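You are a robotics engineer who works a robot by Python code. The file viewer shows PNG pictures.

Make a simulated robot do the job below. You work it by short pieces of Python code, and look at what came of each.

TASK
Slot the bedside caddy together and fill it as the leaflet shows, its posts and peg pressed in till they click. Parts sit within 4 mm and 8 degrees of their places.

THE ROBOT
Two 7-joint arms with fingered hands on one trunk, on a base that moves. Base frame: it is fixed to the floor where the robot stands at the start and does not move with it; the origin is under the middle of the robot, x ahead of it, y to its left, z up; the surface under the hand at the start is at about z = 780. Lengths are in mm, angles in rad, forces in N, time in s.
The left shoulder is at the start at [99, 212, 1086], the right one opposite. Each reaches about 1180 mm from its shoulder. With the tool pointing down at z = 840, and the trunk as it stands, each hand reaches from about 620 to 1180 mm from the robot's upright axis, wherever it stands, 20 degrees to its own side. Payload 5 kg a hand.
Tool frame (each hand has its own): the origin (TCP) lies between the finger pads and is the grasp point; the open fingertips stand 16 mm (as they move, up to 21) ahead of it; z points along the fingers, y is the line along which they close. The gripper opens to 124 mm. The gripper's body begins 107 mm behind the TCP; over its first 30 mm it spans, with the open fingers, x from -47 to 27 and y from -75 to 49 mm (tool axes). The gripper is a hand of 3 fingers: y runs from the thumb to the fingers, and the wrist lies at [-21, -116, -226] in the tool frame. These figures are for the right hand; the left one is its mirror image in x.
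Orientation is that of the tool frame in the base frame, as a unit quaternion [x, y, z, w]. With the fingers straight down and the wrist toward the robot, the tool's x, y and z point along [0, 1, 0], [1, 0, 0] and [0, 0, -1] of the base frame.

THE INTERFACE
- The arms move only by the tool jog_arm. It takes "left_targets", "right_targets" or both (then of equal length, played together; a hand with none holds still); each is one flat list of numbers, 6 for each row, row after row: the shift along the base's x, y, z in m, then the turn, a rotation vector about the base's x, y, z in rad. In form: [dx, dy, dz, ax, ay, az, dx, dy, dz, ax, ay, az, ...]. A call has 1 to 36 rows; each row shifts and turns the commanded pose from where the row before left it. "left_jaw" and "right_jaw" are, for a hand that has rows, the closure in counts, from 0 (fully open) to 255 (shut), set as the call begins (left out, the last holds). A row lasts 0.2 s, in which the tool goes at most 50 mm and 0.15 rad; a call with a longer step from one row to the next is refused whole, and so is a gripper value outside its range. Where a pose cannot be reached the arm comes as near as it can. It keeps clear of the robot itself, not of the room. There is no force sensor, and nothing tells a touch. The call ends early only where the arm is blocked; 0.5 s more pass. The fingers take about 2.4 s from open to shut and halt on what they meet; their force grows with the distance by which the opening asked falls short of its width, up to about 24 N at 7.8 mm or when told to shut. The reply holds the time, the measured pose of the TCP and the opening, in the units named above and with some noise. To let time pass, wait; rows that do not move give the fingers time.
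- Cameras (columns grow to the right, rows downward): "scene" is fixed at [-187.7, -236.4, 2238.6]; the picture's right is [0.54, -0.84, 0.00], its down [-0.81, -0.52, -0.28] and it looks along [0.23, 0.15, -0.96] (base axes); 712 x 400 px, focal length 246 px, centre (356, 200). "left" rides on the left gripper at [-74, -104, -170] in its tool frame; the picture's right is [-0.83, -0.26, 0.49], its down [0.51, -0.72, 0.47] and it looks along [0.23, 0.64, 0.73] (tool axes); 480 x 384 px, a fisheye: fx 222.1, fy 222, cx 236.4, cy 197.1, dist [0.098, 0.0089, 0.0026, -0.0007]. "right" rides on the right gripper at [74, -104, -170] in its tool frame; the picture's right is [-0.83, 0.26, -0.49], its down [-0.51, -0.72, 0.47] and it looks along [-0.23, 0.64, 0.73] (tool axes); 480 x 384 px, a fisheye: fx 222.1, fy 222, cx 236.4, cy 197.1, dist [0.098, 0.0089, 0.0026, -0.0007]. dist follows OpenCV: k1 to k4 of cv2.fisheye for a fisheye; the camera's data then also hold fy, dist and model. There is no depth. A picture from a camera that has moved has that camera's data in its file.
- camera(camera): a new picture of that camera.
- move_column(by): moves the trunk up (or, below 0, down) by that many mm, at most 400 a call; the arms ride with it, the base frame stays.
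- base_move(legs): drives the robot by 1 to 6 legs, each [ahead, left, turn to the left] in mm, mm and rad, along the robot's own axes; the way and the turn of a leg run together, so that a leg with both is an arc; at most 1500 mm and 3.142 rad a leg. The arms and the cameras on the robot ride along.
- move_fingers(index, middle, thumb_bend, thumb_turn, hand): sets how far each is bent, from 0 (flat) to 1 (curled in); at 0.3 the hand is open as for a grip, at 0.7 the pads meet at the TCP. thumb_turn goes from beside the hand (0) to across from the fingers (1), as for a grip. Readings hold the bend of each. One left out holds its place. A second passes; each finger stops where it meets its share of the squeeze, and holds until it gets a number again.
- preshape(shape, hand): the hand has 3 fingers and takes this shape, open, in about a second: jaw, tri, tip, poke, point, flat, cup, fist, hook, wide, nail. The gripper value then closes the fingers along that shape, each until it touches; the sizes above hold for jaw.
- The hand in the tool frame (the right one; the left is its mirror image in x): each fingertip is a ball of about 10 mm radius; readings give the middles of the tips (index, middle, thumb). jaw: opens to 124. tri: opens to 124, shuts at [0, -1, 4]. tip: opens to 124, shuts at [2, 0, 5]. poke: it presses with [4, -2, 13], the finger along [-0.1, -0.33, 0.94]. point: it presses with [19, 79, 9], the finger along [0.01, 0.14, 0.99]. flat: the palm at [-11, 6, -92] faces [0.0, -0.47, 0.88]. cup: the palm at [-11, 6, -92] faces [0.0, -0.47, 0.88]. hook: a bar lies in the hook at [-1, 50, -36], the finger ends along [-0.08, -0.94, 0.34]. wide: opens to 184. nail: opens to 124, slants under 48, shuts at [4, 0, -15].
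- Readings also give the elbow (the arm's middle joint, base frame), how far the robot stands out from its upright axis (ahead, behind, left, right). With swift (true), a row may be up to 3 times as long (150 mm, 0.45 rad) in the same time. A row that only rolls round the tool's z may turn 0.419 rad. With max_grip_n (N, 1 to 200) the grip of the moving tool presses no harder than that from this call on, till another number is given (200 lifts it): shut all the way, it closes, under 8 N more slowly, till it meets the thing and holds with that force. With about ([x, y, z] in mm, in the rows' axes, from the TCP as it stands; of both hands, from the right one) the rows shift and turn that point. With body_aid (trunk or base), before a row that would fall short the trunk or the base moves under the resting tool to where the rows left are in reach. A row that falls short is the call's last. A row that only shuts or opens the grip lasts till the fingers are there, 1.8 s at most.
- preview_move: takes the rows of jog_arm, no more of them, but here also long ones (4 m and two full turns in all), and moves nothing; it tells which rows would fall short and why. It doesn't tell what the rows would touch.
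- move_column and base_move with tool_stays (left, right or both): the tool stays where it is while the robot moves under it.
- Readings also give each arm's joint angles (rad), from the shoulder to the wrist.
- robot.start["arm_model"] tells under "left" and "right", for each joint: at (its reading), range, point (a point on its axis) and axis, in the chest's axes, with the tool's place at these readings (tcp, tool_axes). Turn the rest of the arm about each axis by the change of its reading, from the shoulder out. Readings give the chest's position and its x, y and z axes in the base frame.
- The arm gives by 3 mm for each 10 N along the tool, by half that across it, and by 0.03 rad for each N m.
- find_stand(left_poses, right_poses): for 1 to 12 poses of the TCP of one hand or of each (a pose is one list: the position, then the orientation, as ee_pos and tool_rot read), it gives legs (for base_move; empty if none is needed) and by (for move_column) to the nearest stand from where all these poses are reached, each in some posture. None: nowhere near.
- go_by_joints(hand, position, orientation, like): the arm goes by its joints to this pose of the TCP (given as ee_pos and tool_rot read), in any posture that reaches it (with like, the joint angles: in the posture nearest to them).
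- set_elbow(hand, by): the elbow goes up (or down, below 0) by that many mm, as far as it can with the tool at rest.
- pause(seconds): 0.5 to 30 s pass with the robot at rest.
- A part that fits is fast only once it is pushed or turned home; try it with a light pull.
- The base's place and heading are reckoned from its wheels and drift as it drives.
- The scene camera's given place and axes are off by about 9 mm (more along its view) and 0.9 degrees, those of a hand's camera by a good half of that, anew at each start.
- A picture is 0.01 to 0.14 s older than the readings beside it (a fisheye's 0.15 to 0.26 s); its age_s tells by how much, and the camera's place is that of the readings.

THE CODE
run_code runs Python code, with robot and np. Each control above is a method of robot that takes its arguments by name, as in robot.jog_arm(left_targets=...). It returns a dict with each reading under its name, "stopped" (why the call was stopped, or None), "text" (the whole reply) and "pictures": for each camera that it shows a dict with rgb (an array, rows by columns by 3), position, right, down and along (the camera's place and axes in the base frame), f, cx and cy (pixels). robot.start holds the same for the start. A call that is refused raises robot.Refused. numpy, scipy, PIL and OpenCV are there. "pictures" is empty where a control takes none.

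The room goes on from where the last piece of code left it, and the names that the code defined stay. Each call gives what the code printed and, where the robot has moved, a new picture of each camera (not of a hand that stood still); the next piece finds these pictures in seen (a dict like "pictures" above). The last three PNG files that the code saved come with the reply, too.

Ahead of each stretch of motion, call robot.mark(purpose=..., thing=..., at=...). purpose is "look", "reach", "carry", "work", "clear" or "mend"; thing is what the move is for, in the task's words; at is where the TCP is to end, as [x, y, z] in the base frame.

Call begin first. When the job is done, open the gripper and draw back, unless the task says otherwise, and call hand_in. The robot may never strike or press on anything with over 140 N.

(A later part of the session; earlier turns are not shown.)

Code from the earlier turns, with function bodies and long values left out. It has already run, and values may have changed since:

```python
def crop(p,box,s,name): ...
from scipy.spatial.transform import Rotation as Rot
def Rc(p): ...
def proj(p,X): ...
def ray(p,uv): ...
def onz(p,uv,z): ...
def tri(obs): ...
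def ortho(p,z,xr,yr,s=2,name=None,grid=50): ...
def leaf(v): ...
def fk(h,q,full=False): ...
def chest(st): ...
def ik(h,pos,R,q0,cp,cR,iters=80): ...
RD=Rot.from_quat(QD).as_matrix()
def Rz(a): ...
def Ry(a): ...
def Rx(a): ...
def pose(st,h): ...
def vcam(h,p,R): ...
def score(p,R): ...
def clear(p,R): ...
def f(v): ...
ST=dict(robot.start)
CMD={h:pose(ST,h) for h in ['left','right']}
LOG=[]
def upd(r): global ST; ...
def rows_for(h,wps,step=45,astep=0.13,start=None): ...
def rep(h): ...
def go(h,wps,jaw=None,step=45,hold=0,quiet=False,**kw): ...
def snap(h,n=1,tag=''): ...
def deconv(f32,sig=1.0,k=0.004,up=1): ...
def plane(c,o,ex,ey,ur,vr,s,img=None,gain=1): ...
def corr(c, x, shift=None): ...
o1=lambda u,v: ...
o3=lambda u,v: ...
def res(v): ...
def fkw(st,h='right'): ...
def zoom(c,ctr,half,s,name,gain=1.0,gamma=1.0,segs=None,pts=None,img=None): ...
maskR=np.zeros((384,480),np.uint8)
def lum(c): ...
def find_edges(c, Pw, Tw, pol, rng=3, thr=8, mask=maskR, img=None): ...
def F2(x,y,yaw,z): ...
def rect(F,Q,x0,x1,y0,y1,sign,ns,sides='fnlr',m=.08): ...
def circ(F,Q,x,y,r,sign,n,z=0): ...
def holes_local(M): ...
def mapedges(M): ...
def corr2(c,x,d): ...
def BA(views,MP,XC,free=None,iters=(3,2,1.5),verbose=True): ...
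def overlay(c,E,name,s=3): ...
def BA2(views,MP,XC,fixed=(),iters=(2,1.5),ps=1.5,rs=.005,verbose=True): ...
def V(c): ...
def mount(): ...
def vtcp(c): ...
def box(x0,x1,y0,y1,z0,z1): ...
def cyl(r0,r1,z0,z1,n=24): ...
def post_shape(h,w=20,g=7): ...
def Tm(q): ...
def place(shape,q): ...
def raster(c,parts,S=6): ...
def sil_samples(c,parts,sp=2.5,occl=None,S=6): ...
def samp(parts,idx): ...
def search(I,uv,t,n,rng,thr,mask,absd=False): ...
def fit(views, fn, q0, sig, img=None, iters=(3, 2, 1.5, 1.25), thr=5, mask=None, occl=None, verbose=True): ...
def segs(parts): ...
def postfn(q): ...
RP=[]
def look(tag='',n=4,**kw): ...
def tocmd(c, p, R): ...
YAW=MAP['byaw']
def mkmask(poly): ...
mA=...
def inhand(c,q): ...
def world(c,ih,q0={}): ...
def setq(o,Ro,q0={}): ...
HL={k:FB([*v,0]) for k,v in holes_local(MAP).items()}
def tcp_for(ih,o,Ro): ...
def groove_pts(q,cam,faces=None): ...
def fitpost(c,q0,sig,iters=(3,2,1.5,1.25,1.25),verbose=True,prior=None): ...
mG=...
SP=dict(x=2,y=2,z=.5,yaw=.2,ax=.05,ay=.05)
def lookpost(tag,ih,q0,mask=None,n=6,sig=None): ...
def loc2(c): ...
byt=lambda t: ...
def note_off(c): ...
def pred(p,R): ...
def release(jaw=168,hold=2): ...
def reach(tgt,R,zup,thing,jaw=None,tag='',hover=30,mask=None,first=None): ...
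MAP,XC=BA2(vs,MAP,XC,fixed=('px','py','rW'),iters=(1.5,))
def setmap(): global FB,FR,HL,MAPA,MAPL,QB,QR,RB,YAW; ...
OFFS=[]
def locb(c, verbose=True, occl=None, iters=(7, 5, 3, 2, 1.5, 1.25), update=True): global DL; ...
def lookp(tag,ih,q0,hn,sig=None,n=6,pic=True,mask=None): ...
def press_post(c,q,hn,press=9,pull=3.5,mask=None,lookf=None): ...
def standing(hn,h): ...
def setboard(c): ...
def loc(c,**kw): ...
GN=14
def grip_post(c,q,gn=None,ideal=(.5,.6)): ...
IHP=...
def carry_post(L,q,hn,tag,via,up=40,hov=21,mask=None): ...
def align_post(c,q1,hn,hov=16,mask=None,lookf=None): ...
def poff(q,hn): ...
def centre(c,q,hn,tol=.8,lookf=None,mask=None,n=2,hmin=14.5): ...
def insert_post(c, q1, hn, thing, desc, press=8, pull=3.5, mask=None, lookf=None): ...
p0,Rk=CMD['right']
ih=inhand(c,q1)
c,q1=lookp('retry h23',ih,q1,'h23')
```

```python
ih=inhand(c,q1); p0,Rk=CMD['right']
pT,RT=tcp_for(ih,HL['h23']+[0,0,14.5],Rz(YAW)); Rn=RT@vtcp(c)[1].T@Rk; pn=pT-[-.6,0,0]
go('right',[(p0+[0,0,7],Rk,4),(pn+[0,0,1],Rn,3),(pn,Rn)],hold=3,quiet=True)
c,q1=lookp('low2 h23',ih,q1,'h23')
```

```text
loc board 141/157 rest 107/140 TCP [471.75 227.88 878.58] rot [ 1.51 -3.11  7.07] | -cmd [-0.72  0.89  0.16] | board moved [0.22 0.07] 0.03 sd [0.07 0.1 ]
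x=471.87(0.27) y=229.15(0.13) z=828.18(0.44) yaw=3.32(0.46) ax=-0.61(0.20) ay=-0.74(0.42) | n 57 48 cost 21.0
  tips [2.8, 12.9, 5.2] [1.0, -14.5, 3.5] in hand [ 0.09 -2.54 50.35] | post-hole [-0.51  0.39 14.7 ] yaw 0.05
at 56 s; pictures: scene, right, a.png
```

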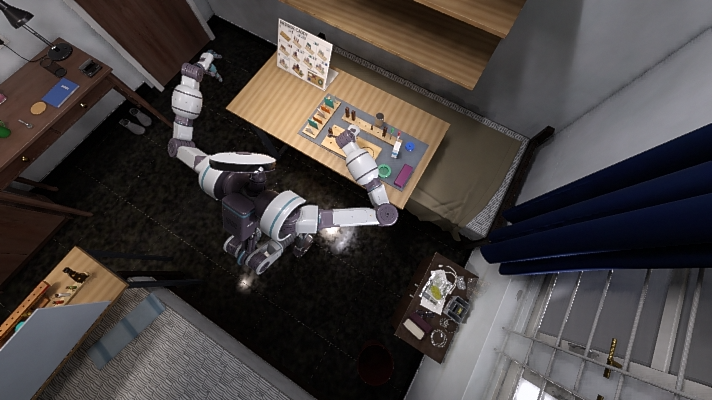

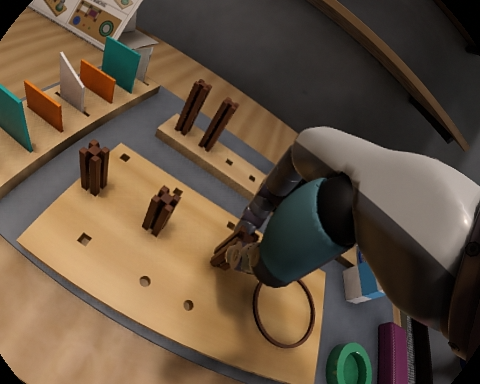

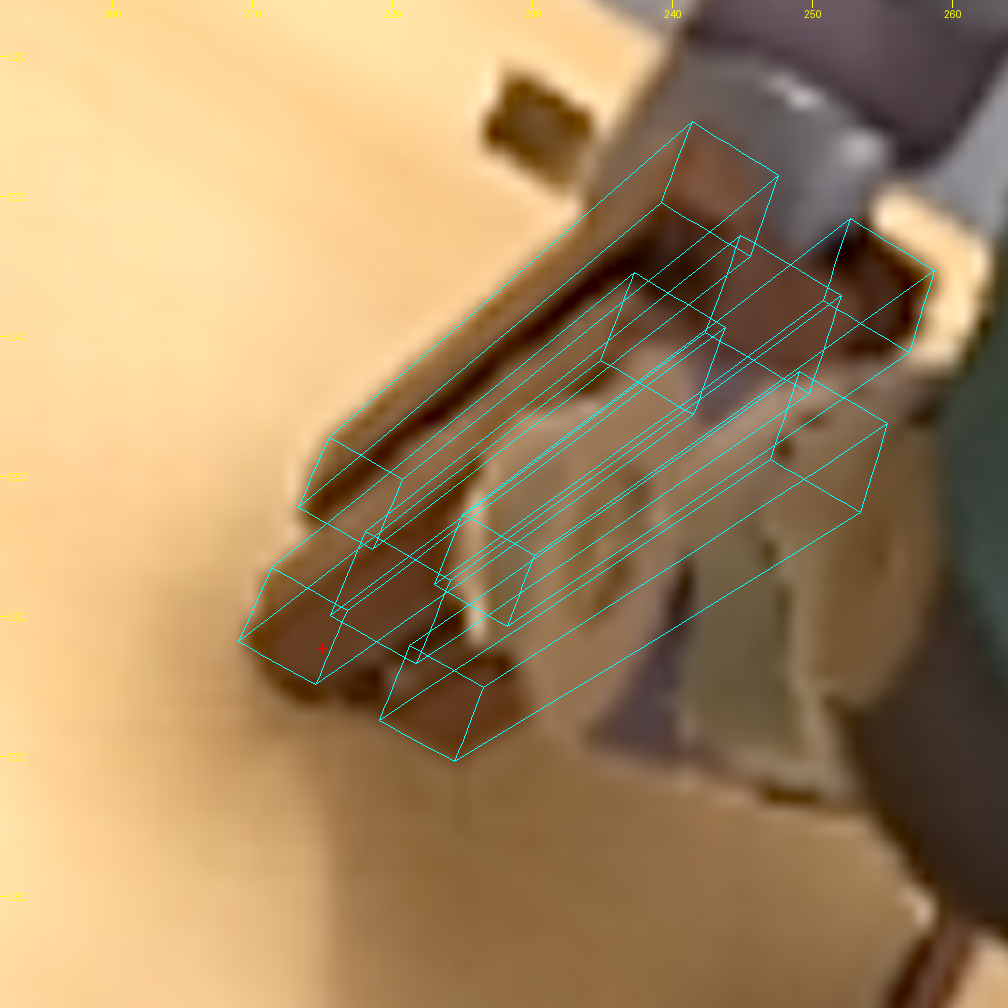

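```python
ih=inhand(c,q1); ih=(ih[0]-[0,0,1.3],ih[1]); q1=fitpost(c,world(c,ih,q1),dict(SP,z=.1)); print(poff(q1,'h23'))
def insert_post(c,q1,hn,thing,press=8,pull=3.5,mask=None,lookf=None,relax=.3,half=8):
    lookf=lookf or lookp
    ih=inhand(c,q1); off=poff(q1,hn); p0,Rk=CMD['right']; now=vtcp(c)[0]-p0; dr=(np.array([-.4,.1,0])-now)*[relax,relax,0]
    robot.mark(purpose='work',thing=thing,at=list(map(float,vtcp(c)[0]-off)))
    go('right',[(p0-[off[0],off[1],1.5]-dr,Rk,4),(p0-[off[0],off[1],off[2]-half]-dr,Rk,2.2)],hold=1,quiet=True)
    c,q=lookf('half '+hn,ih,q1,hn,mask=mask); ih2=inhand(c,q); off=poff(q,hn); give=vtcp(c)[0][2]-CMD['right'][0][2]-now[2]
    if give>1.8 or off[2]>half+2 or np.linalg.norm(ih2[0]-ih[0])>3 or np.hypot(*off[:2])>2 or abs(q['yaw']-YAW)>.085: print('CHECK',give); return c,q,False
    return press_post(c,q,hn,press,pull,mask,lookf)
c,q1,ok=insert_post(c,q1,'h23','short post')
```

```text
x=471.29(0.19) y=229.38(0.10) z=829.47(0.10) yaw=3.32(0.45) ax=-0.86(0.19) ay=-1.40(0.37) | n 58 51 cost 24.2
[-1.09  0.62 15.98]
loc board 134/152 rest 106/144 TCP [473.79 226.78 872.11] rot [ 1.55 -3.09  7.09] | -cmd [0.33 0.18 1.68] | board moved [-0.08 -0.14] -0.01 sd [0.08 0.1 ]
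x=472.69(0.26) y=228.29(0.12) z=822.86(0.45) yaw=4.92(0.46) ax=-0.33(0.19) ay=-0.15(0.37) | n 61 48 cost 23.1
  tips [2.8, 12.9, 5.2] [1.0, -14.5, 3.5] in hand [ 0.46 -3.64 49.15] | post-hole [ 0.4  -0.33  9.37] yaw 1.66
loc board 131/144 rest 111/147 TCP [472.81 226.86 861.53] rot [ 1.62 -3.61  6.96] | -cmd [-0.38  0.03  9.47] | board moved [-0.08  0.04] -0.02 sd [0.08 0.1 ]
x=472.85(0.43) y=228.47(0.18) z=812.74(0.85) yaw=7.90(0.49) ax=-0.12(0.25) ay=-0.13(0.48) | n 68 45 cost 26.0
  tips [3.6, 12.9, 4.5] [1.1, -13.1, 2.2] in hand [ 0.39 -2.91 48.73] | post-hole [ 0.64 -0.19 -0.75] yaw 4.66
  pressed, arm gives 7.8
loc board 125/145 rest 114/146 TCP [472.89 226.7  862.19] rot [ 1.56 -3.25  6.98] | -cmd [-0.29 -0.13 -1.16] | board moved [0.01 0.02] 0.02 sd [0.08 0.1 ]
x=472.77(0.44) y=228.48(0.19) z=812.91(0.87) yaw=8.09(0.47) ax=0.03(0.24) ay=0.23(0.48) | n 68 46 cost 27.0
  tips [3.6, 12.9, 4.5] [0.9, -13.0, 2.5] in hand [ 0.62 -2.77 49.23] | post-hole [ 0.55 -0.2  -0.58] yaw 4.83
  pulled, TCP rose 0.7 arm gives -2.8 post rose 0.2
at 60 s; pictures: scene, right, a.png
```

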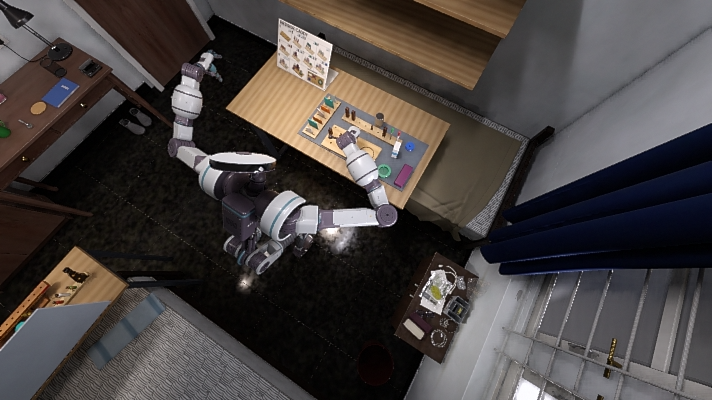

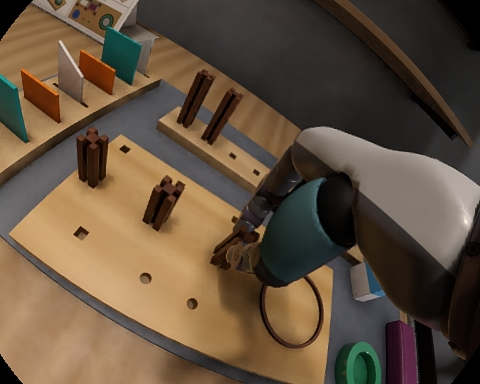

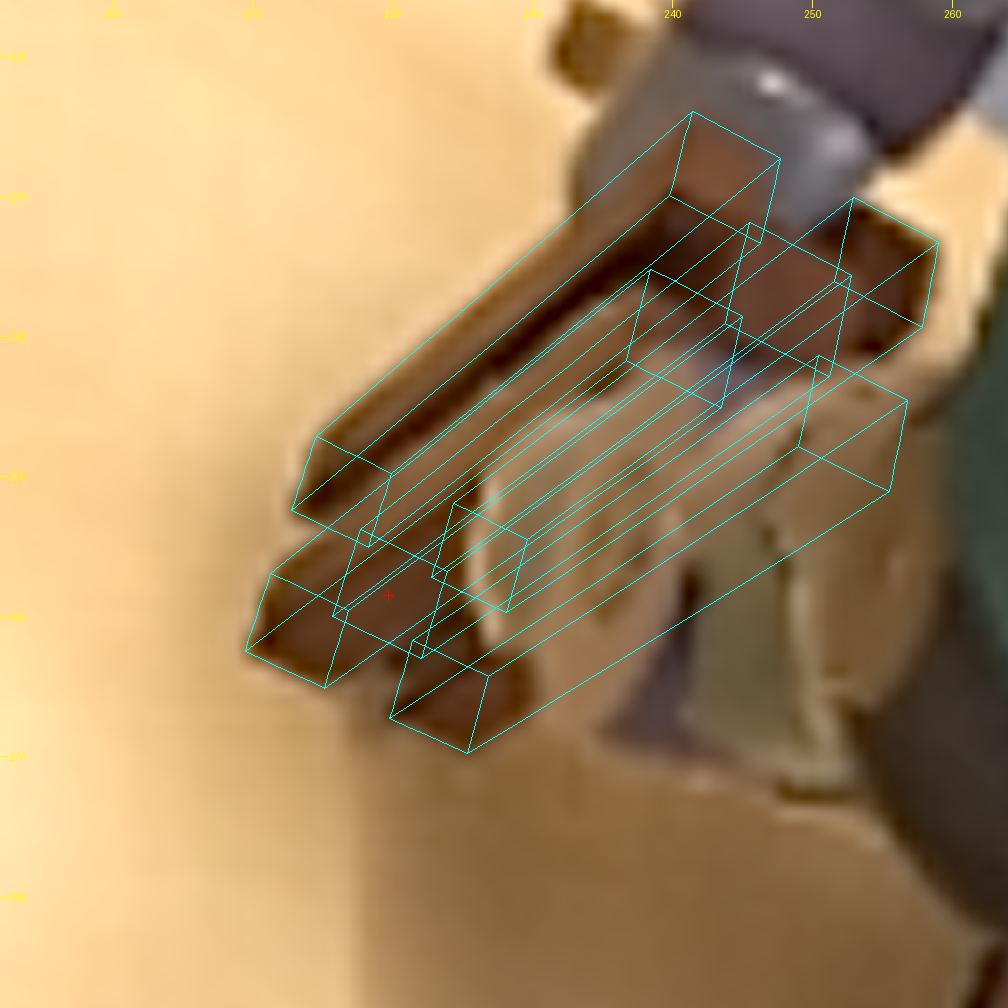

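```python
def let_go(c,thing,jaw=168):
    p=vtcp(c)[0]; robot.mark(purpose='clear',thing=thing,at=[float(p[0]),float(p[1]),float(p[2]+40)])
    go('right',[(c['rest'],None)],hold=1,quiet=True); go('right',[],jaw=jaw,hold=1,quiet=True)
# the empty rack holes become map features too
_mapedges=mapedges; RH=[2,3,5]
def mapedges(M):
    E=_mapedges(M); F,Q=F2(M['rx'],M['ry'],M['ryaw'],M['rz'])
    for j in RH: E[f'r{j}']=rect(F,Q,-30.15-5.3,-30.15+5.3,-30-47*j-5.3,-30-47*j+5.3,-1,(3,3),m=.25)
    return E
setmap()
OFFS=[(o[0],o[1],np.array([-.6,.2,o[2][2]*.6]),o[3]) for o in OFFS]
let_go(c,'short post')
q=RP[5]; tgt=np.array([q['x']-.5,q['y']-.6,q['z']+80])
c=reach(tgt,Rz(MAP['ryaw'])@RD,925,'tall post',tag='at t1',mask=mA,first=22)
q=fitpost(c,q,dict(x=2,y=2,yaw=.05)); print(np.array([q['x'],q['y'],q['z']])-vtcp(c)[0])
zoom(V(c),(235,250),45,11,'a.png',1.3,.7,segs=segs(postfn(q)))
```

```text
right t 65.7 pos [645.9  95.8 888.7] err [-0.5   2.39 -1.04] rot err(deg) [ 0.09 -0.26  0.03] open 44.1 q [ 1.91  0.88 -1.09  1.61  1.01 -1.29  0.64]
loc board 44/44 rest 132/154 TCP [646.8   95.26 886.69] rot [-0.22 -0.21  1.52] | -cmd [ 0.4   1.86 -3.04] | board moved [0.99 0.95] -0.16 sd [0.08 0.15]
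off target [ 1.    1.66 -2.47]
x=646.25(0.13) y=94.59(0.08) yaw=1.23(0.43) | n 83 91 cost 53.2
[ -0.55  -0.67 -77.53]
at 66 s; pictures: scene, right, a.png
```

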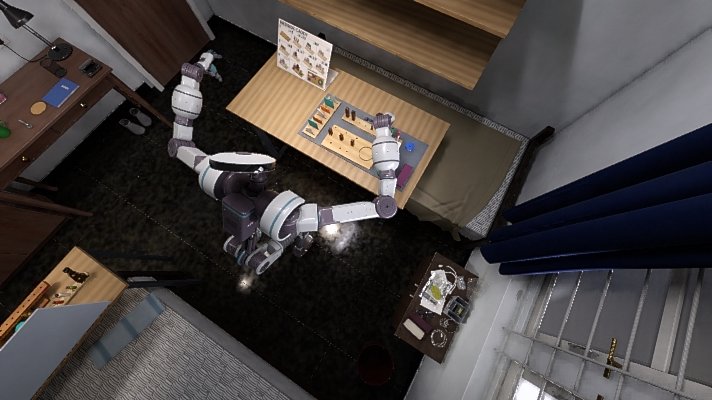

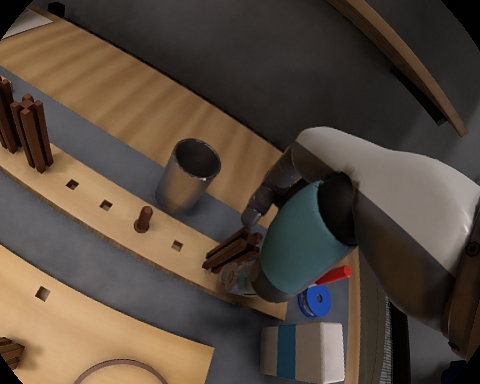

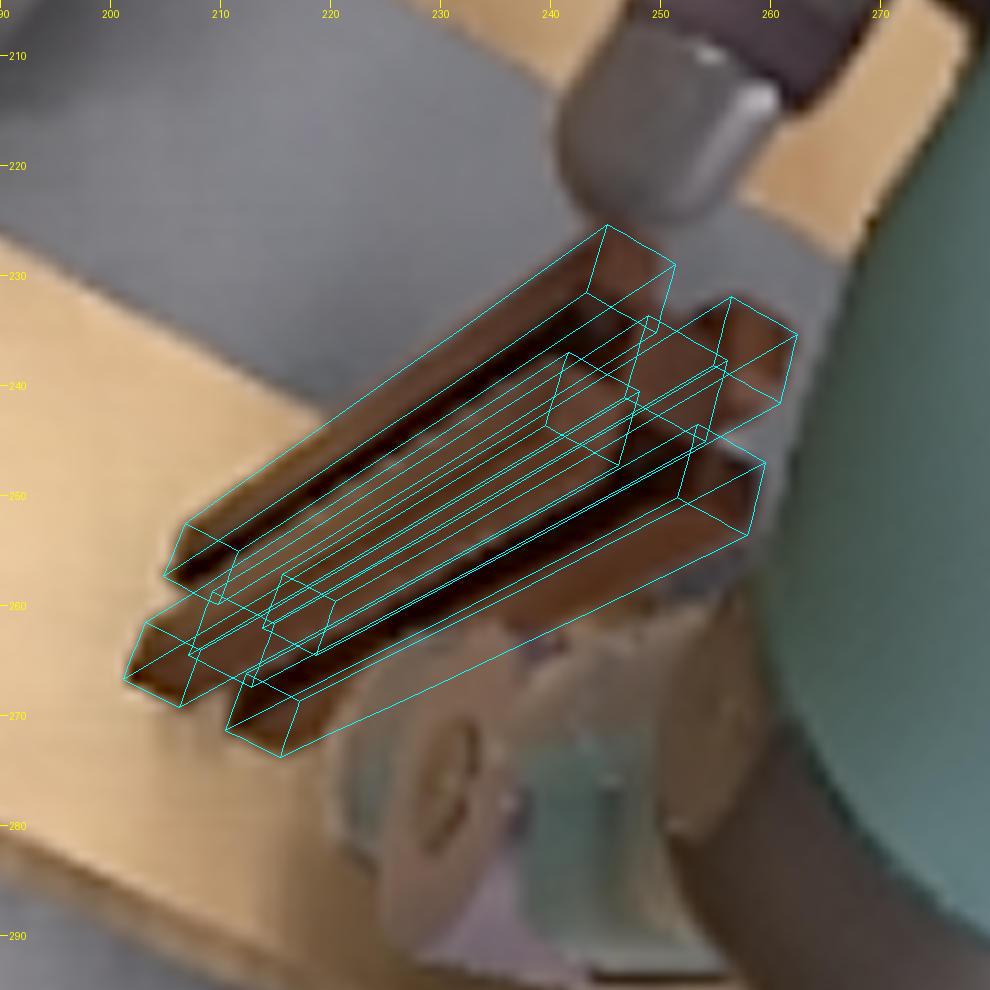

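```python
def grip_post(c,q,gn=None,ideal=(.5,.6)):
    p,R=vtcp(c); d=np.array([q['x'],q['y'],0])-[p[0],p[1],0]-[ideal[0],ideal[1],0]; p0,Rk=CMD['right']
    go('right',[(p0+d,Rk)] if np.linalg.norm(d)>1.2 else [],jaw=255,hold=5,quiet=True,max_grip_n=gn or GN); print('opening',ST['right_opening'],ST['right_fingertips'])
    return p[2]-q['z']-1.0
IHP=(None,Rot.from_rotvec([0,0,0]).as_matrix()@IHP[1])
L=grip_post(c,q)
RH.append(6); setmap()
c,q1=carry_post(L,q,'h13','tall post',[np.array([-40,25,42])],hov=20)
```

```text
opening 17.0 [[3.2, 17.4, 4.8], [-13.3, -4.1, -57.0], [-0.5, -21.6, 3.8]]
loc board 121/131 rest 144/164 TCP [531.71 230.98 908.53] rot [ 0.24 -3.15  3.79] | -cmd [ 1.58  0.82 -1.37] | board moved [1.1  0.12] 0.09 sd [0.11 0.11]
[[3.1, 11.3, 3.1], [-12.6, -1.6, -71.5], [-1.1, -15.1, 3.7]] 11.4
x=531.46(0.39) y=230.50(0.19) z=831.86(0.49) yaw=-12.38(0.38) ax=-2.05(0.18) ay=-0.45(0.35) | n 79 56 cost 70.6
in hand [-0.66 -4.5  76.54] | post-hole [ 0.23 -1.69 18.37] yaw -15.72
at 70 s; pictures: scene, right, a.png
```

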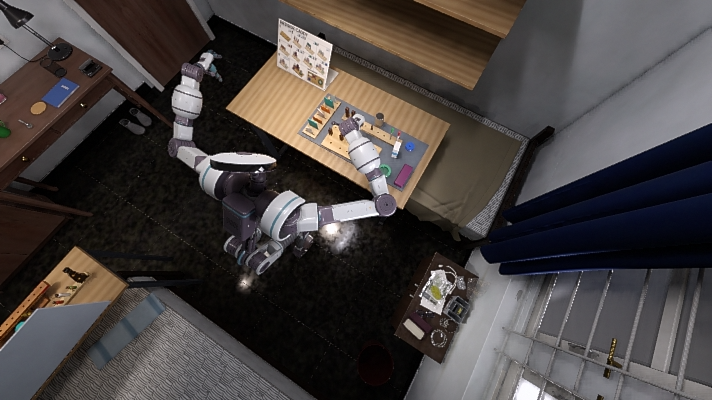

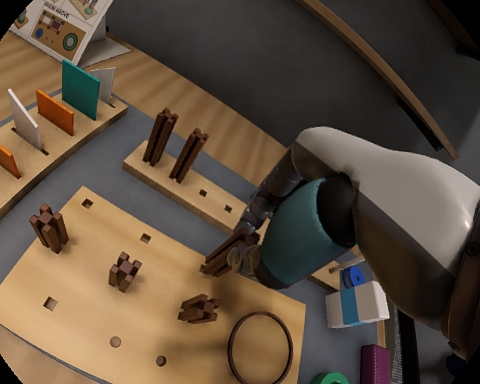

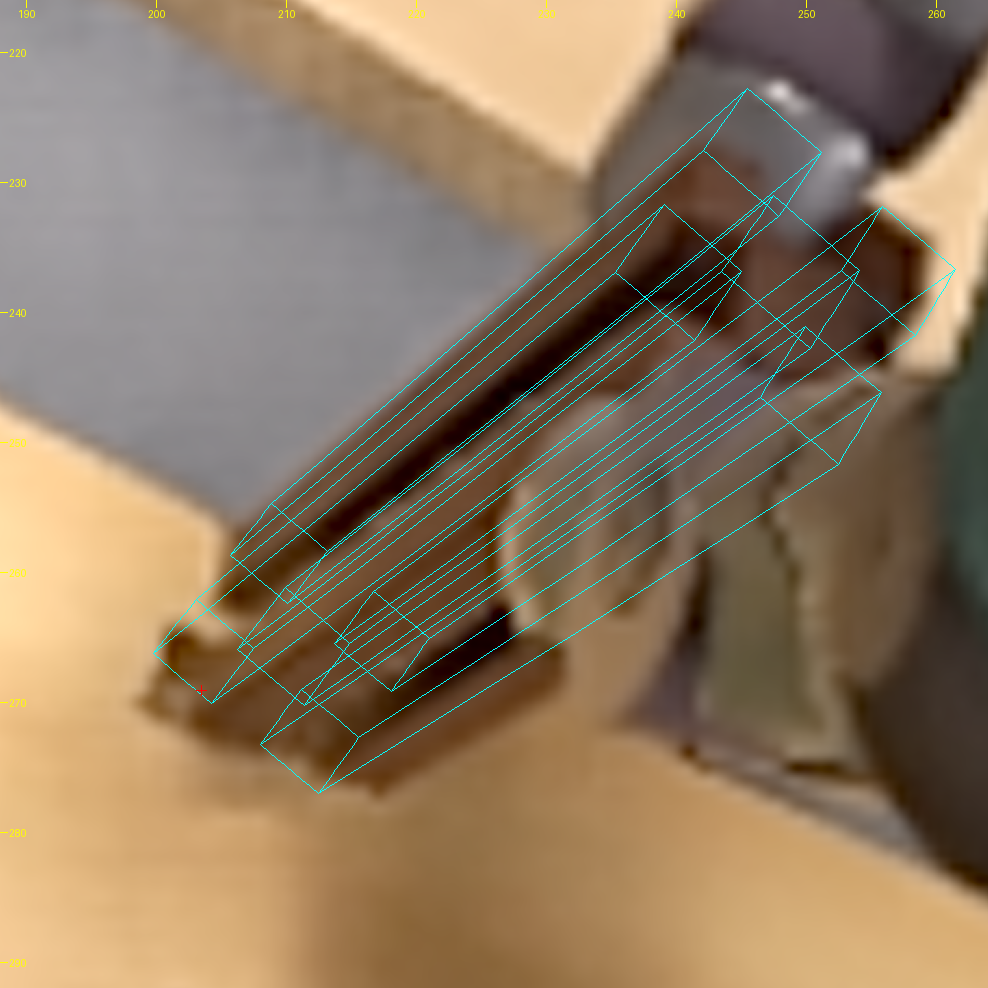

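```python
def post_score(c,q):
    v=V(c); m=c.get('mask',maskR); I=np.sqrt(np.maximum(lum(c),0)/255)*255
    idx,uv,t,n=sil_samples(v,postfn(q),sp=1.8); ok,w=search(I,uv,t,n,1.25,4,m); s1=(ok&(np.linalg.norm(w-uv,axis=1)<.45)).sum()
    G,fs=groove_pts(q,v['position']); ok2,w2,n2=find_edges(v,G[:,:3],G[:,3:6],G[:,6:],rng=1.25,thr=5,mask=m,img=I); s2=(ok2&(np.linalg.norm(w2-proj(v,G[:,:3]),axis=1)<.6)).sum()
    return s1+s2
def fitpost_ms(c,q0,sig=None,zg=None):
    out=[]; h=q0['h']-12
    for dx,dy in [(0,0),(-3.5,0),(3.5,0),(0,3.5),(0,-3.5),(-3,-3),(3,3),(-3,3),(3,-3)]:
        q=dict(q0); q['x']+=dx;q['y']+=dy;q['ay']-=dx/h;q['ax']+=dy/h
        q=fitpost(c,q,dict(x=2,y=2,ax=.04,ay=.04),iters=(2.5,1.5),verbose=False); q=fitpost(c,q,dict(SP,z=.01),iters=(1.5,1.25),verbose=False); out.append((post_score(c,q),q))
    out.sort(key=lambda o:-o[0]); print([o[0] for o in out]); return fitpost(c,out[0][1],dict(SP,z=.1),iters=(1.5,1.25))
ih=(np.array([1.5,-1.5,0])-IHP[1][:,2]*(L-3.)+[0,0,3.],IHP[1])
q1=fitpost_ms(c,world(c,ih,q)); print(inhand(c,q1)[0],poff(q1,'h13'))
zoom(V(c),(226,254),38,13,'a.png',1.4,.7,segs=segs(postfn(q1)),pts=[HL['h13']])
```

```text
[np.int64(135), np.int64(132), np.int64(132), np.int64(131), np.int64(131), np.int64(80), np.int64(71), np.int64(67), np.int64(67)]
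x=530.48(0.16) y=228.82(0.11) z=831.90(0.10) yaw=11.35(0.50) ax=-1.94(0.13) ay=-1.41(0.21) | n 97 75 cost 49.4
[-2.26 -5.58 76.44] [-0.75 -3.36 18.41]
at 70 s; pictures: a.png
```

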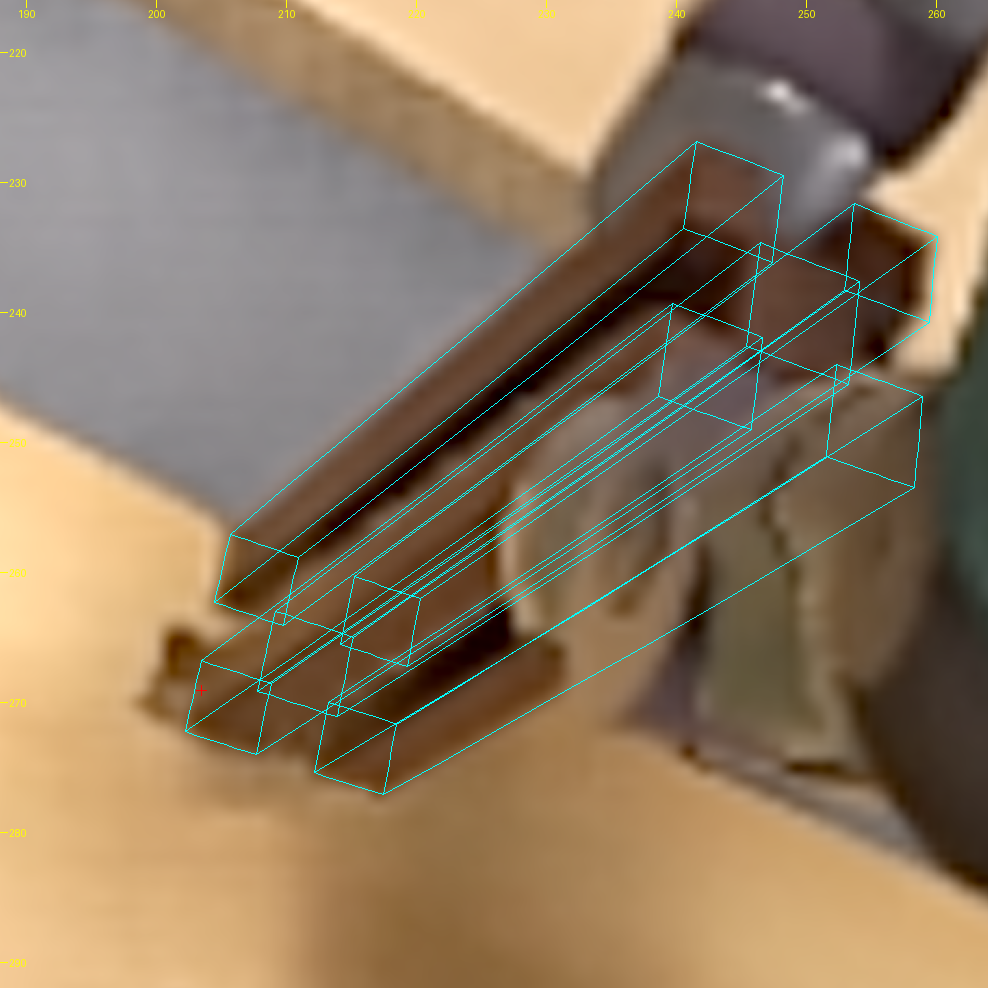

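```python
AVG=np.array([-.4,.1,-.3])
def tocmd2(c,p,R,trust=.3):
    pv,Rv=vtcp(c); pc,Rk=c['cmd']; return (np.array(p)-(trust*(pv-pc)+(1-trust)*AVG), R@Rv.T@Rk)
def align_post(c,q1,hn,hov=15,mask=None,lookf=None):
    ih=inhand(c,q1); pT,RT=tcp_for(ih,HL[hn]+[0,0,hov],Rz(YAW)); pc,Rk=tocmd2(c,pT,RT)
    go('right',[(pc+[0,0,1.5],Rk,4),(pc,Rk,2)],hold=3,quiet=True)
    return (lookf or lookp)('low '+hn,ih,q1,hn,mask=mask,sig=dict(SP,z=.2))
c,q1=align_post(c,q1,'h13')
```

```text
loc board 111/126 rest 136/152 TCP [534.75 230.3  904.54] rot [ 2.09 -2.01 -3.85] | -cmd [ 0.69 -0.7  -1.19] | board moved [-0.02 -0.05] 0.01 sd [0.12 0.12]
x=531.71(0.17) y=231.23(0.13) z=827.76(0.20) yaw=2.87(0.52) ax=0.08(0.16) ay=0.09(0.21) | n 95 73 cost 49.0
  tips [3.1, 11.3, 3.1] [-1.1, -15.1, 3.7] in hand [-2.17 -5.69 76.6 ] | post-hole [ 0.49 -0.92 14.27] yaw -0.47
at 71 s; pictures: scene, right, a.png
```

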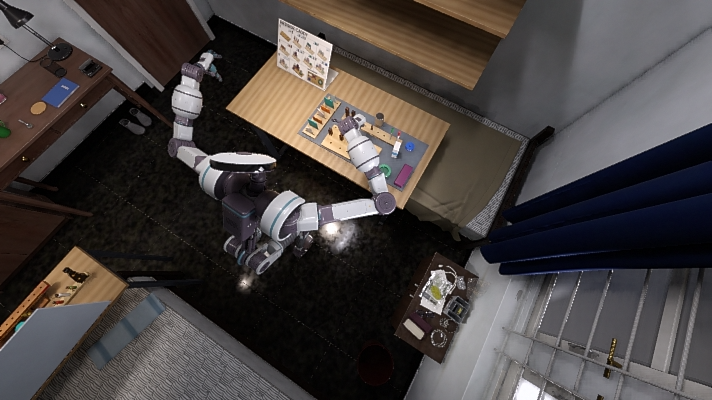

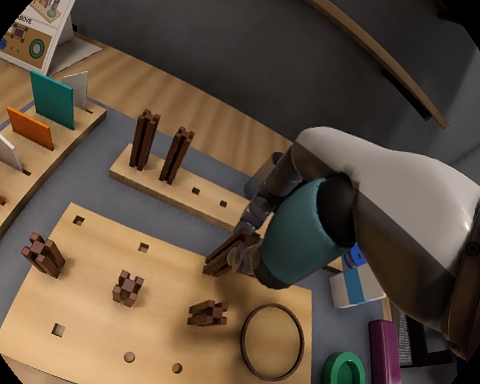

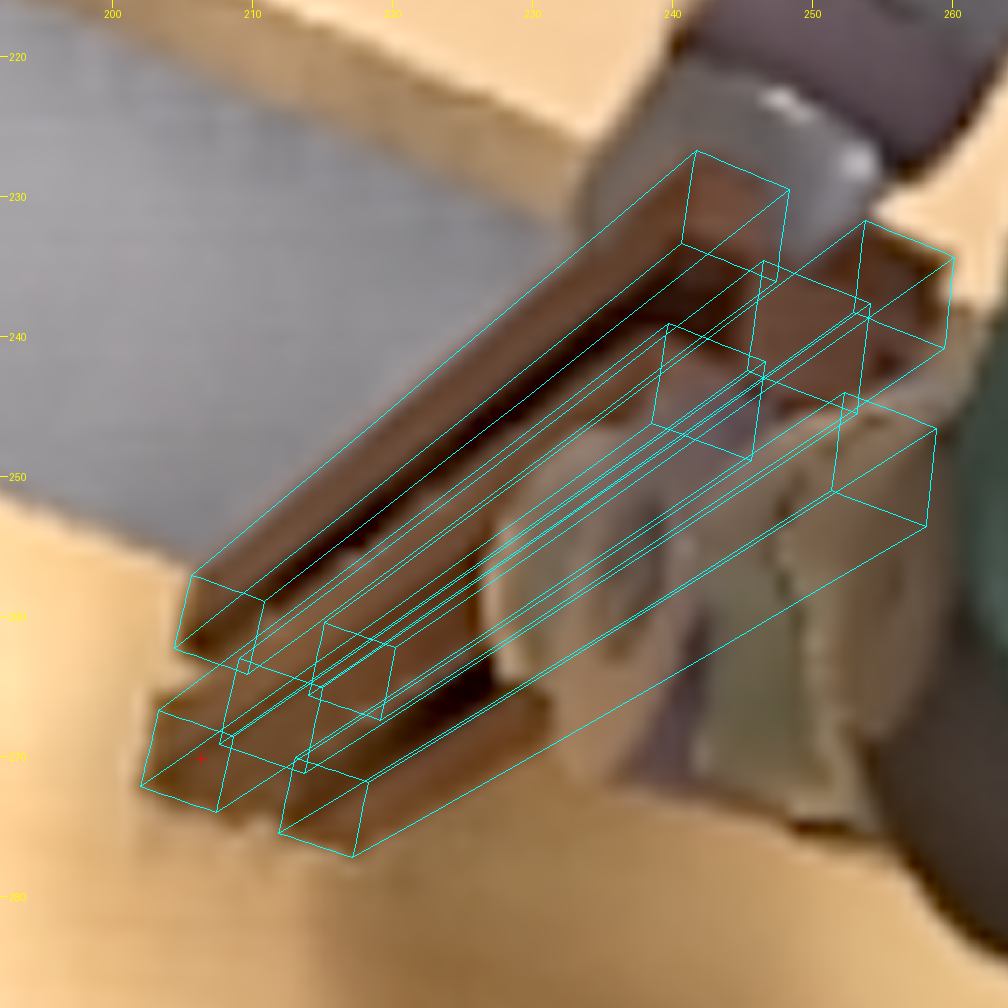

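```python
def press_post(c,q,hn,press=8,pull=3.5,mask=None,lookf=None):
    lookf=lookf or lookp
    ih=inhand(c,q); off=poff(q,hn); p0,Rk=CMD['right']; free=.5*(vtcp(c)[0][2]-p0[2])-.2
    dy=np.clip(YAW-q['yaw'],-.1,.1); Rn=Rz(dy)@Rk if abs(dy)>.025 else Rk
    p1=p0-[off[0]*.5,off[1]*.5,off[2]+press+1]
    go('right',[(p0-[off[0]*.5,off[1]*.5,2],Rn,3),(p1,Rn,3)],hold=1,quiet=True)
    c,qa=lookf('press '+hn,ih,q,hn,sig=dict(SP,z=3),mask=mask); zt=vtcp(c)[0][2]; print('  pressed, arm gives',round(zt-free-p1[2],1))
    if qa['z']-HL[hn][2]>1.5: print('NOT SEATED'); return c,qa,False
    p2=p1.copy(); p2[2]=zt-free+pull
    go('right',[(p2,Rn,4.5)],hold=1,quiet=True)
    c,qb=lookf('pull '+hn,inhand(c,qa),qa,hn,sig=dict(SP,z=3),mask=mask); z2=vtcp(c)[0][2]; print('  pulled, TCP rose',round(z2-zt,1),'arm gives',round(z2-free-p2[2],1),'post rose',round(qb['z']-qa['z'],1))
    c['rest']=p2-[0,0,pull+1.2]
    return c,qb,True
c,q1,ok=insert_post(c,q1,'h13','tall post',half=7)
```

```text
loc board 108/123 rest 129/153 TCP [534.15 231.21 898.89] rot [ 2.09 -2.   -3.8 ] | -cmd [ 0.26 -0.47  0.43] | board moved [-0.06 -0.08] 0.04 sd [0.12 0.12]
x=531.46(0.19) y=232.44(0.14) z=821.32(0.43) yaw=1.57(0.45) ax=0.16(0.15) ay=0.11(0.21) | n 98 73 cost 42.0
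  tips [3.1, 11.3, 3.1] [0.2, -14.2, 2.8] in hand [-1.87 -5.38 77.41] | post-hole [0.31 0.33 7.83] yaw -1.81
loc board 106/116 rest 124/144 TCP [533.86 231.54 890.55] rot [ 2.21 -2.27 -2.28] | -cmd [0.12 0.03 8.93] | board moved [0.13 0.07] -0.02 sd [0.13 0.12]
x=531.80(0.27) y=231.92(0.19) z=812.41(0.69) yaw=2.79(0.43) ax=0.32(0.16) ay=0.78(0.27) | n 100 75 cost 38.4
  tips [3.1, 11.3, 3.1] [0.6, -15.2, 2.0] in hand [-2.77 -5.1  77.96] | post-hole [ 0.51 -0.24 -1.08] yaw -0.58
  pressed, arm gives 8.9
loc board 103/114 rest 122/150 TCP [533.93 231.44 891.29] rot [ 2.14 -2.04 -2.31] | -cmd [ 0.19 -0.07 -2.74] | board moved [-0.15 -0.03] -0.03 sd [0.12 0.11]
x=531.52(0.28) y=232.01(0.20) z=812.98(0.73) yaw=2.76(0.44) ax=0.25(0.16) ay=0.50(0.27) | n 101 73 cost 38.9
  tips [3.1, 11.3, 3.1] [-0.6, -14.8, 3.4] in hand [-2.52 -5.16 78.14] | post-hole [ 0.38 -0.08 -0.51] yaw -0.58
  pulled, TCP rose 0.7 arm gives -2.8 post rose 0.6
at 75 s; pictures: scene, right, a.png
```

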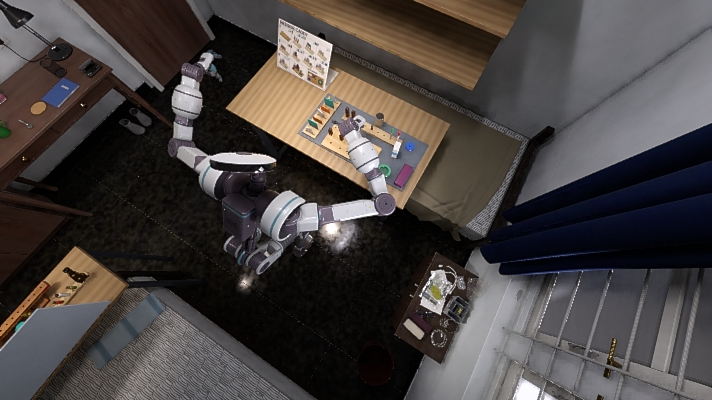

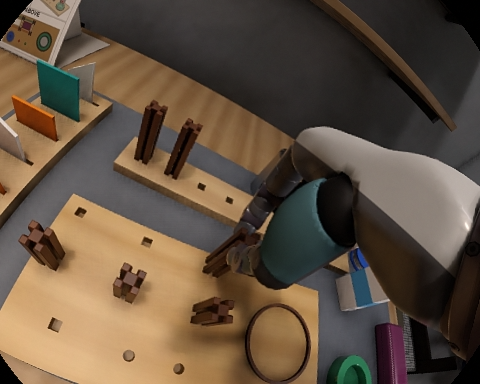

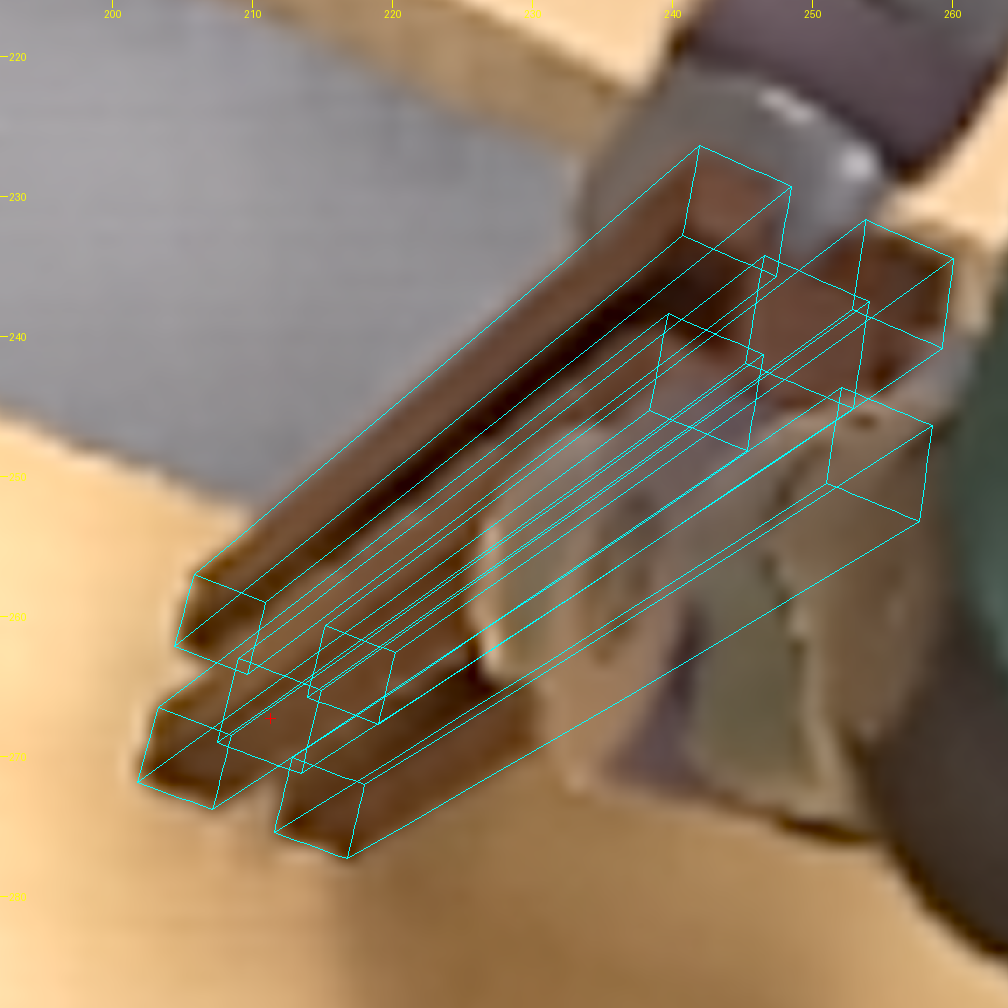

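```python
let_go(c,'tall post')
q=RP[1]; tgt=np.array([q['x']-.5,q['y']-.6,q['z']+80])
c=reach(tgt,Rz(MAP['ryaw'])@RD,935,'tall post',tag='at t2',mask=mA,first=22)
q=fitpost(c,q,dict(x=2,y=2,yaw=.05)); d=np.array([q['x'],q['y'],q['z']])-vtcp(c)[0]; print(d)
def carry_post(L,q,hn,tag,via,up=40,hov=20,mask=None):
    hp=HL[hn]; ih=(np.array([1.5,-1,0])-IHP[1][:,2]*(L-3.)+[0,0,3.],IHP[1])
    pT,RT=tcp_for(ih,hp+[0,0,hov],Rz(YAW)); robot.mark(purpose='carry',thing=tag,at=list(map(float,pT-[0,0,hov])))
    p0,_=CMD['right']; pc,Rk=pred(pT,RT); d=pc-p0; d[2]=0; d/=np.linalg.norm(d)
    top=pc-d*8; top[2]=max(pc[2]+12,p0[2]+up)
    go('right',[(p0+[0,0,16],None,8),(p0+[0,0,up],None,28)]+[(p0+v,None) for v in via]+[(top,Rk),(pc,Rk,10)],hold=2,quiet=True)
    c=snap('right',6,'hover '+hn); c['cmd']=CMD['right']; c['mask']=mG if mask is None else mask; loc(c,update=True); print(ST['right_fingertips'],ST['right_opening'])
    q1=fitpost_ms(c,world(c,ih,q)); print('in hand',inhand(c,q1)[0],'| post-hole',poff(q1,hn),'yaw',round(np.degrees(q1['yaw']-YAW),2))
    zoom(V(c),(226,254),38,13,'a.png',1.4,.7,segs=segs(postfn(q1)),pts=[HL[hn]]); return c,q1
if np.hypot(*d[:2])<4:
    L=grip_post(c,q)+.7; RH.append(1); setmap()
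    c,q1=carry_post(L,q,'h12','tall post',[])
```

```text
right t 79.9 pos [638.6 326.6 890.9] err [-1.2  -1.65  0.81] rot err(deg) [ 0.04 -0.06  0.11] open 41.0 q [ 1.98  0.55 -1.18  1.62  0.86 -1.46  0.94]
loc board 74/76 rest 164/188 TCP [640.04 327.52 891.09] rot [0.1  0.17 1.55] | -cmd [ 0.24 -0.73  1.  ] | board moved [-0.39  0.11] -0.08 sd [0.07 0.09]
off target [ 0.7  -0.99  1.93]
x=639.20(0.12) y=329.00(0.08) yaw=1.14(0.36) | n 104 91 cost 57.2
[ -0.84   1.48 -81.93]
opening 12.9 [[3.8, 12.3, 5.1], [-12.3, -4.3, -62.7], [0.1, -19.3, 3.4]]
loc board 111/124 rest 142/182 TCP [529.72 312.94 916.72] rot [ 0.27 -3.06  4.02] | -cmd [2.27 0.71 1.6 ] | board moved [-0.54 -0.03] 0.0 sd [0.11 0.07]
[[3.7, 12.2, 4.9], [-12.4, -3.4, -69.9], [0.1, -19.3, 3.4]] 10.6
[np.int64(126), np.int64(122), np.int64(112), np.int64(105), np.int64(99), np.int64(79), np.int64(68), np.int64(66), np.int64(63)]
x=530.31(0.18) y=311.96(0.12) z=835.05(0.10) yaw=8.48(0.55) ax=0.40(0.18) ay=-3.07(0.32) | n 95 74 cost 51.7
in hand [-1.25 -3.85 81.58] | post-hole [ 4.49 -1.97 21.56] yaw 5.13
at 84 s; pictures: scene, right, a.png
```

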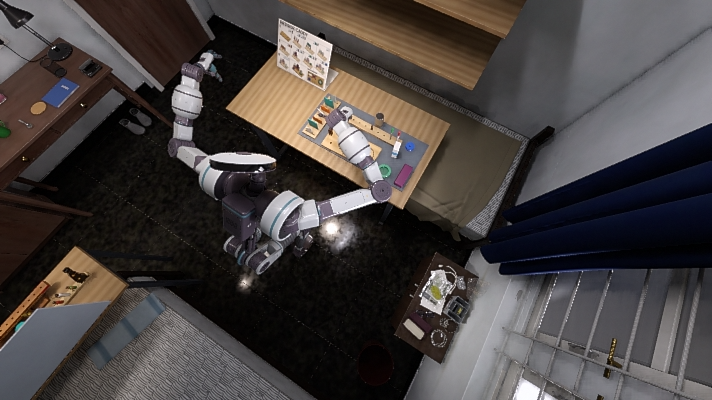

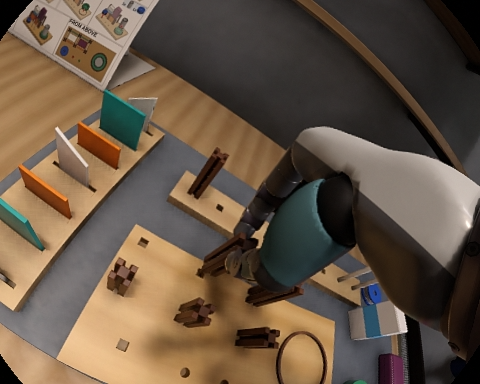

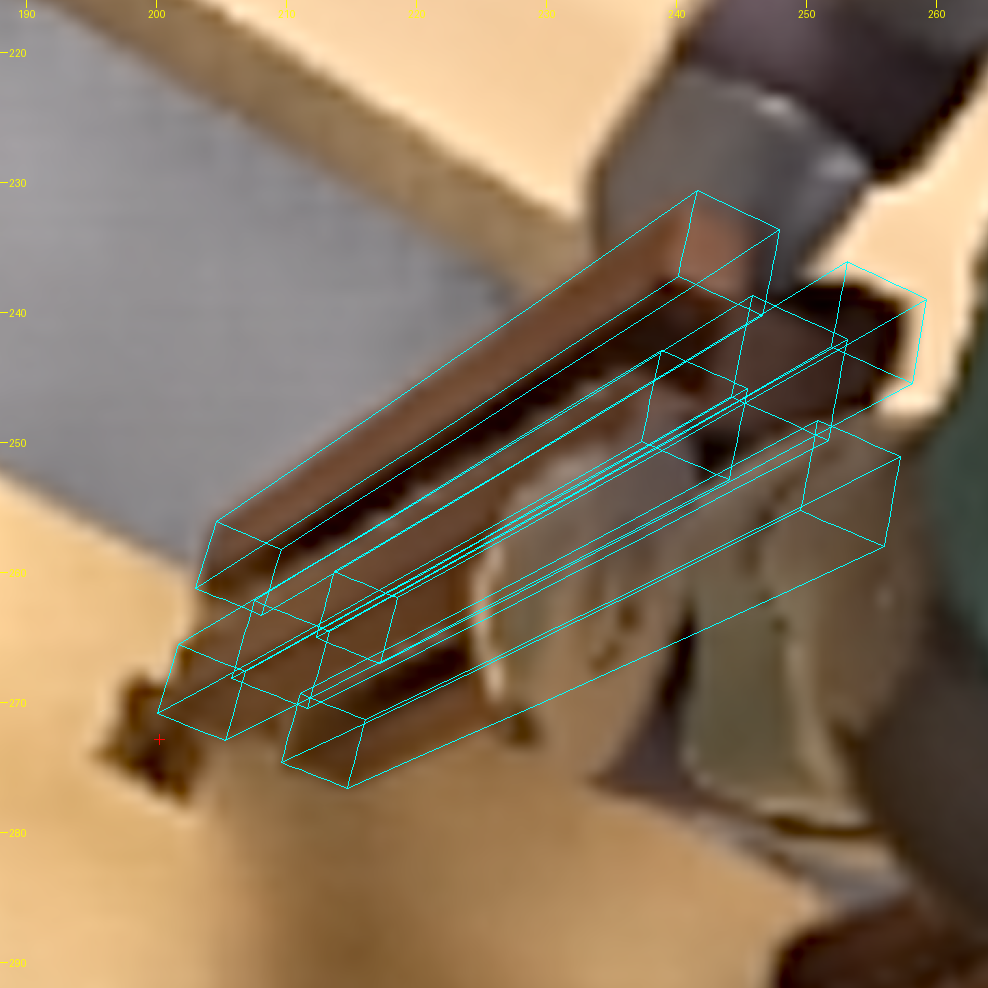

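```python
def tipuv(c):
    p,R=vtcp(c); tp=np.array(c['st']['right_fingertips']); return proj(V(c),p+tp[[0,2]]@R.T)
REFT=tipuv(byt('low h21'))
def gmask(c):
    di,dt=tipuv(c)-REFT
    ind=np.array([[240,205],[231,222],[232,233],[240,227],[250,228],[254,226]])+di*[1,.6]
    th=np.array([[260,241],[245,241],[241,237],[234,241],[227,243],[224,252],[225,261],[231,263],[232,273],[250,277]])+dt; th[0,0]=260
    poly=[[480,180],[420,152],[340,123],[305,124],[285,143]]+ind.round().astype(int).tolist()+[[262,226]]+th.round().astype(int).tolist()+[[262,292],[295,296],[330,278],[356,270],[385,305],[440,340],[440,384],[480,384]]
    return mkmask(poly)
c['mask']=gmask(c)
q1=fitpost_ms(c,q1); print(inhand(c,q1)[0],poff(q1,'h12'))
qz=fitpost(c,q1,dict(SP,z=3)); print(inhand(c,qz)[0],poff(qz,'h12'))
zoom(V(c),(226,254),38,13,'a.png',1.4,.7,segs=segs(postfn(q1)),pts=[HL['h12']])
```

```text
[np.int64(136), np.int64(136), np.int64(136), np.int64(134), np.int64(134), np.int64(132), np.int64(131), np.int64(131), np.int64(131)]
x=530.36(0.17) y=311.87(0.11) z=835.03(0.10) yaw=9.59(0.48) ax=-0.29(0.13) ay=-4.17(0.19) | n 107 78 cost 55.4
[-1.34 -3.8  81.6 ] [ 4.55 -2.05 21.54]
x=530.87(0.31) y=311.59(0.19) z=833.53(0.71) yaw=9.17(0.47) ax=-0.07(0.15) ay=-3.68(0.27) | n 105 79 cost 53.5
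[-1.66 -3.39 83.12] [ 5.06 -2.34 20.04]
at 84 s; pictures: a.png
```

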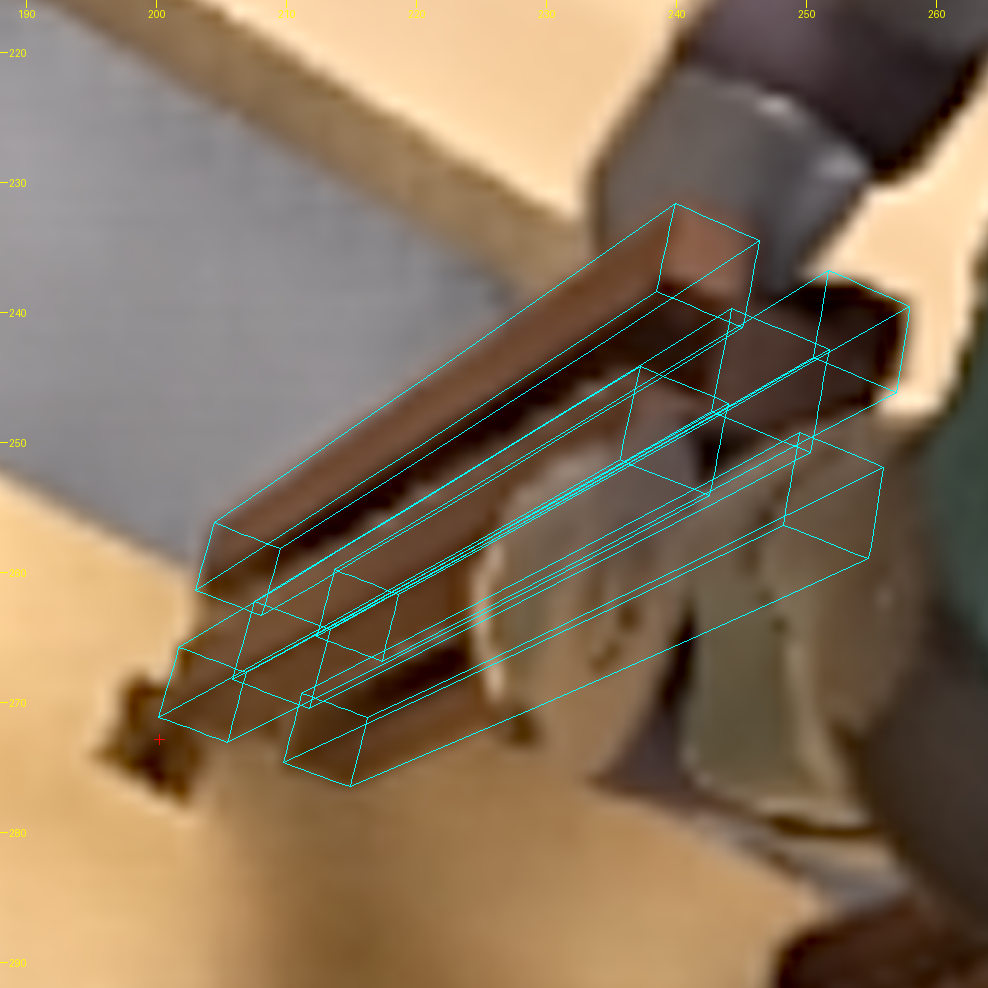

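```python
def lookp(tag,ih,q0,hn,sig=None,n=6,pic=True,mask=None):
    c=snap('right',n,tag); c['cmd']=CMD['right']; c['mask']=mG; locb(c,iters=(4,3,2,1.5,1.25)); c['mask']=gmask(c)
    q=fitpost(c,world(c,ih,q0),sig or SP,verbose=False); sc=post_score(c,q)
    if sc<(115 if q['h']>70 else 75): q=fitpost_ms(c,world(c,ih,q0)); sc=post_score(c,q)
    print('  tips',ST['right_fingertips'][0],ST['right_fingertips'][2],'score',sc,'in hand',inhand(c,q)[0],'| post-hole',poff(q,hn),'yaw',round(np.degrees(q['yaw']-YAW),2),'tilt',np.degrees([q['ax'],q['ay']]))
    if pic: zoom(V(c),(226,254),38,13,'a.png',1.4,.7,segs=segs(postfn(q)),pts=[HL[hn]])
    return c,q
q1=fitpost(c,dict(q1,z=q1['z']-.6),dict(SP,z=.1))
c,q1=align_post(c,q1,'h12')
```

```text
x=530.59(0.17) y=311.75(0.11) z=834.42(0.10) yaw=9.45(0.47) ax=-0.20(0.12) ay=-3.98(0.18) | n 107 78 cost 54.3
loc board 105/118 rest 139/172 TCP [530.99 315.21 910.75] rot [ 0.68  0.53 -1.83] | -cmd [0.67 1.19 0.36] | board moved [ 0.21 -0.02] 0.04 sd [0.12 0.07]
  tips [3.7, 12.2, 4.9] [0.1, -19.3, 3.4] score 130 in hand [-1.45 -3.64 82.3 ] | post-hole [ 0.59  0.92 14.98] yaw -0.46 tilt [ 0.26 -0.14]
at 85 s; pictures: scene, right, a.png
```

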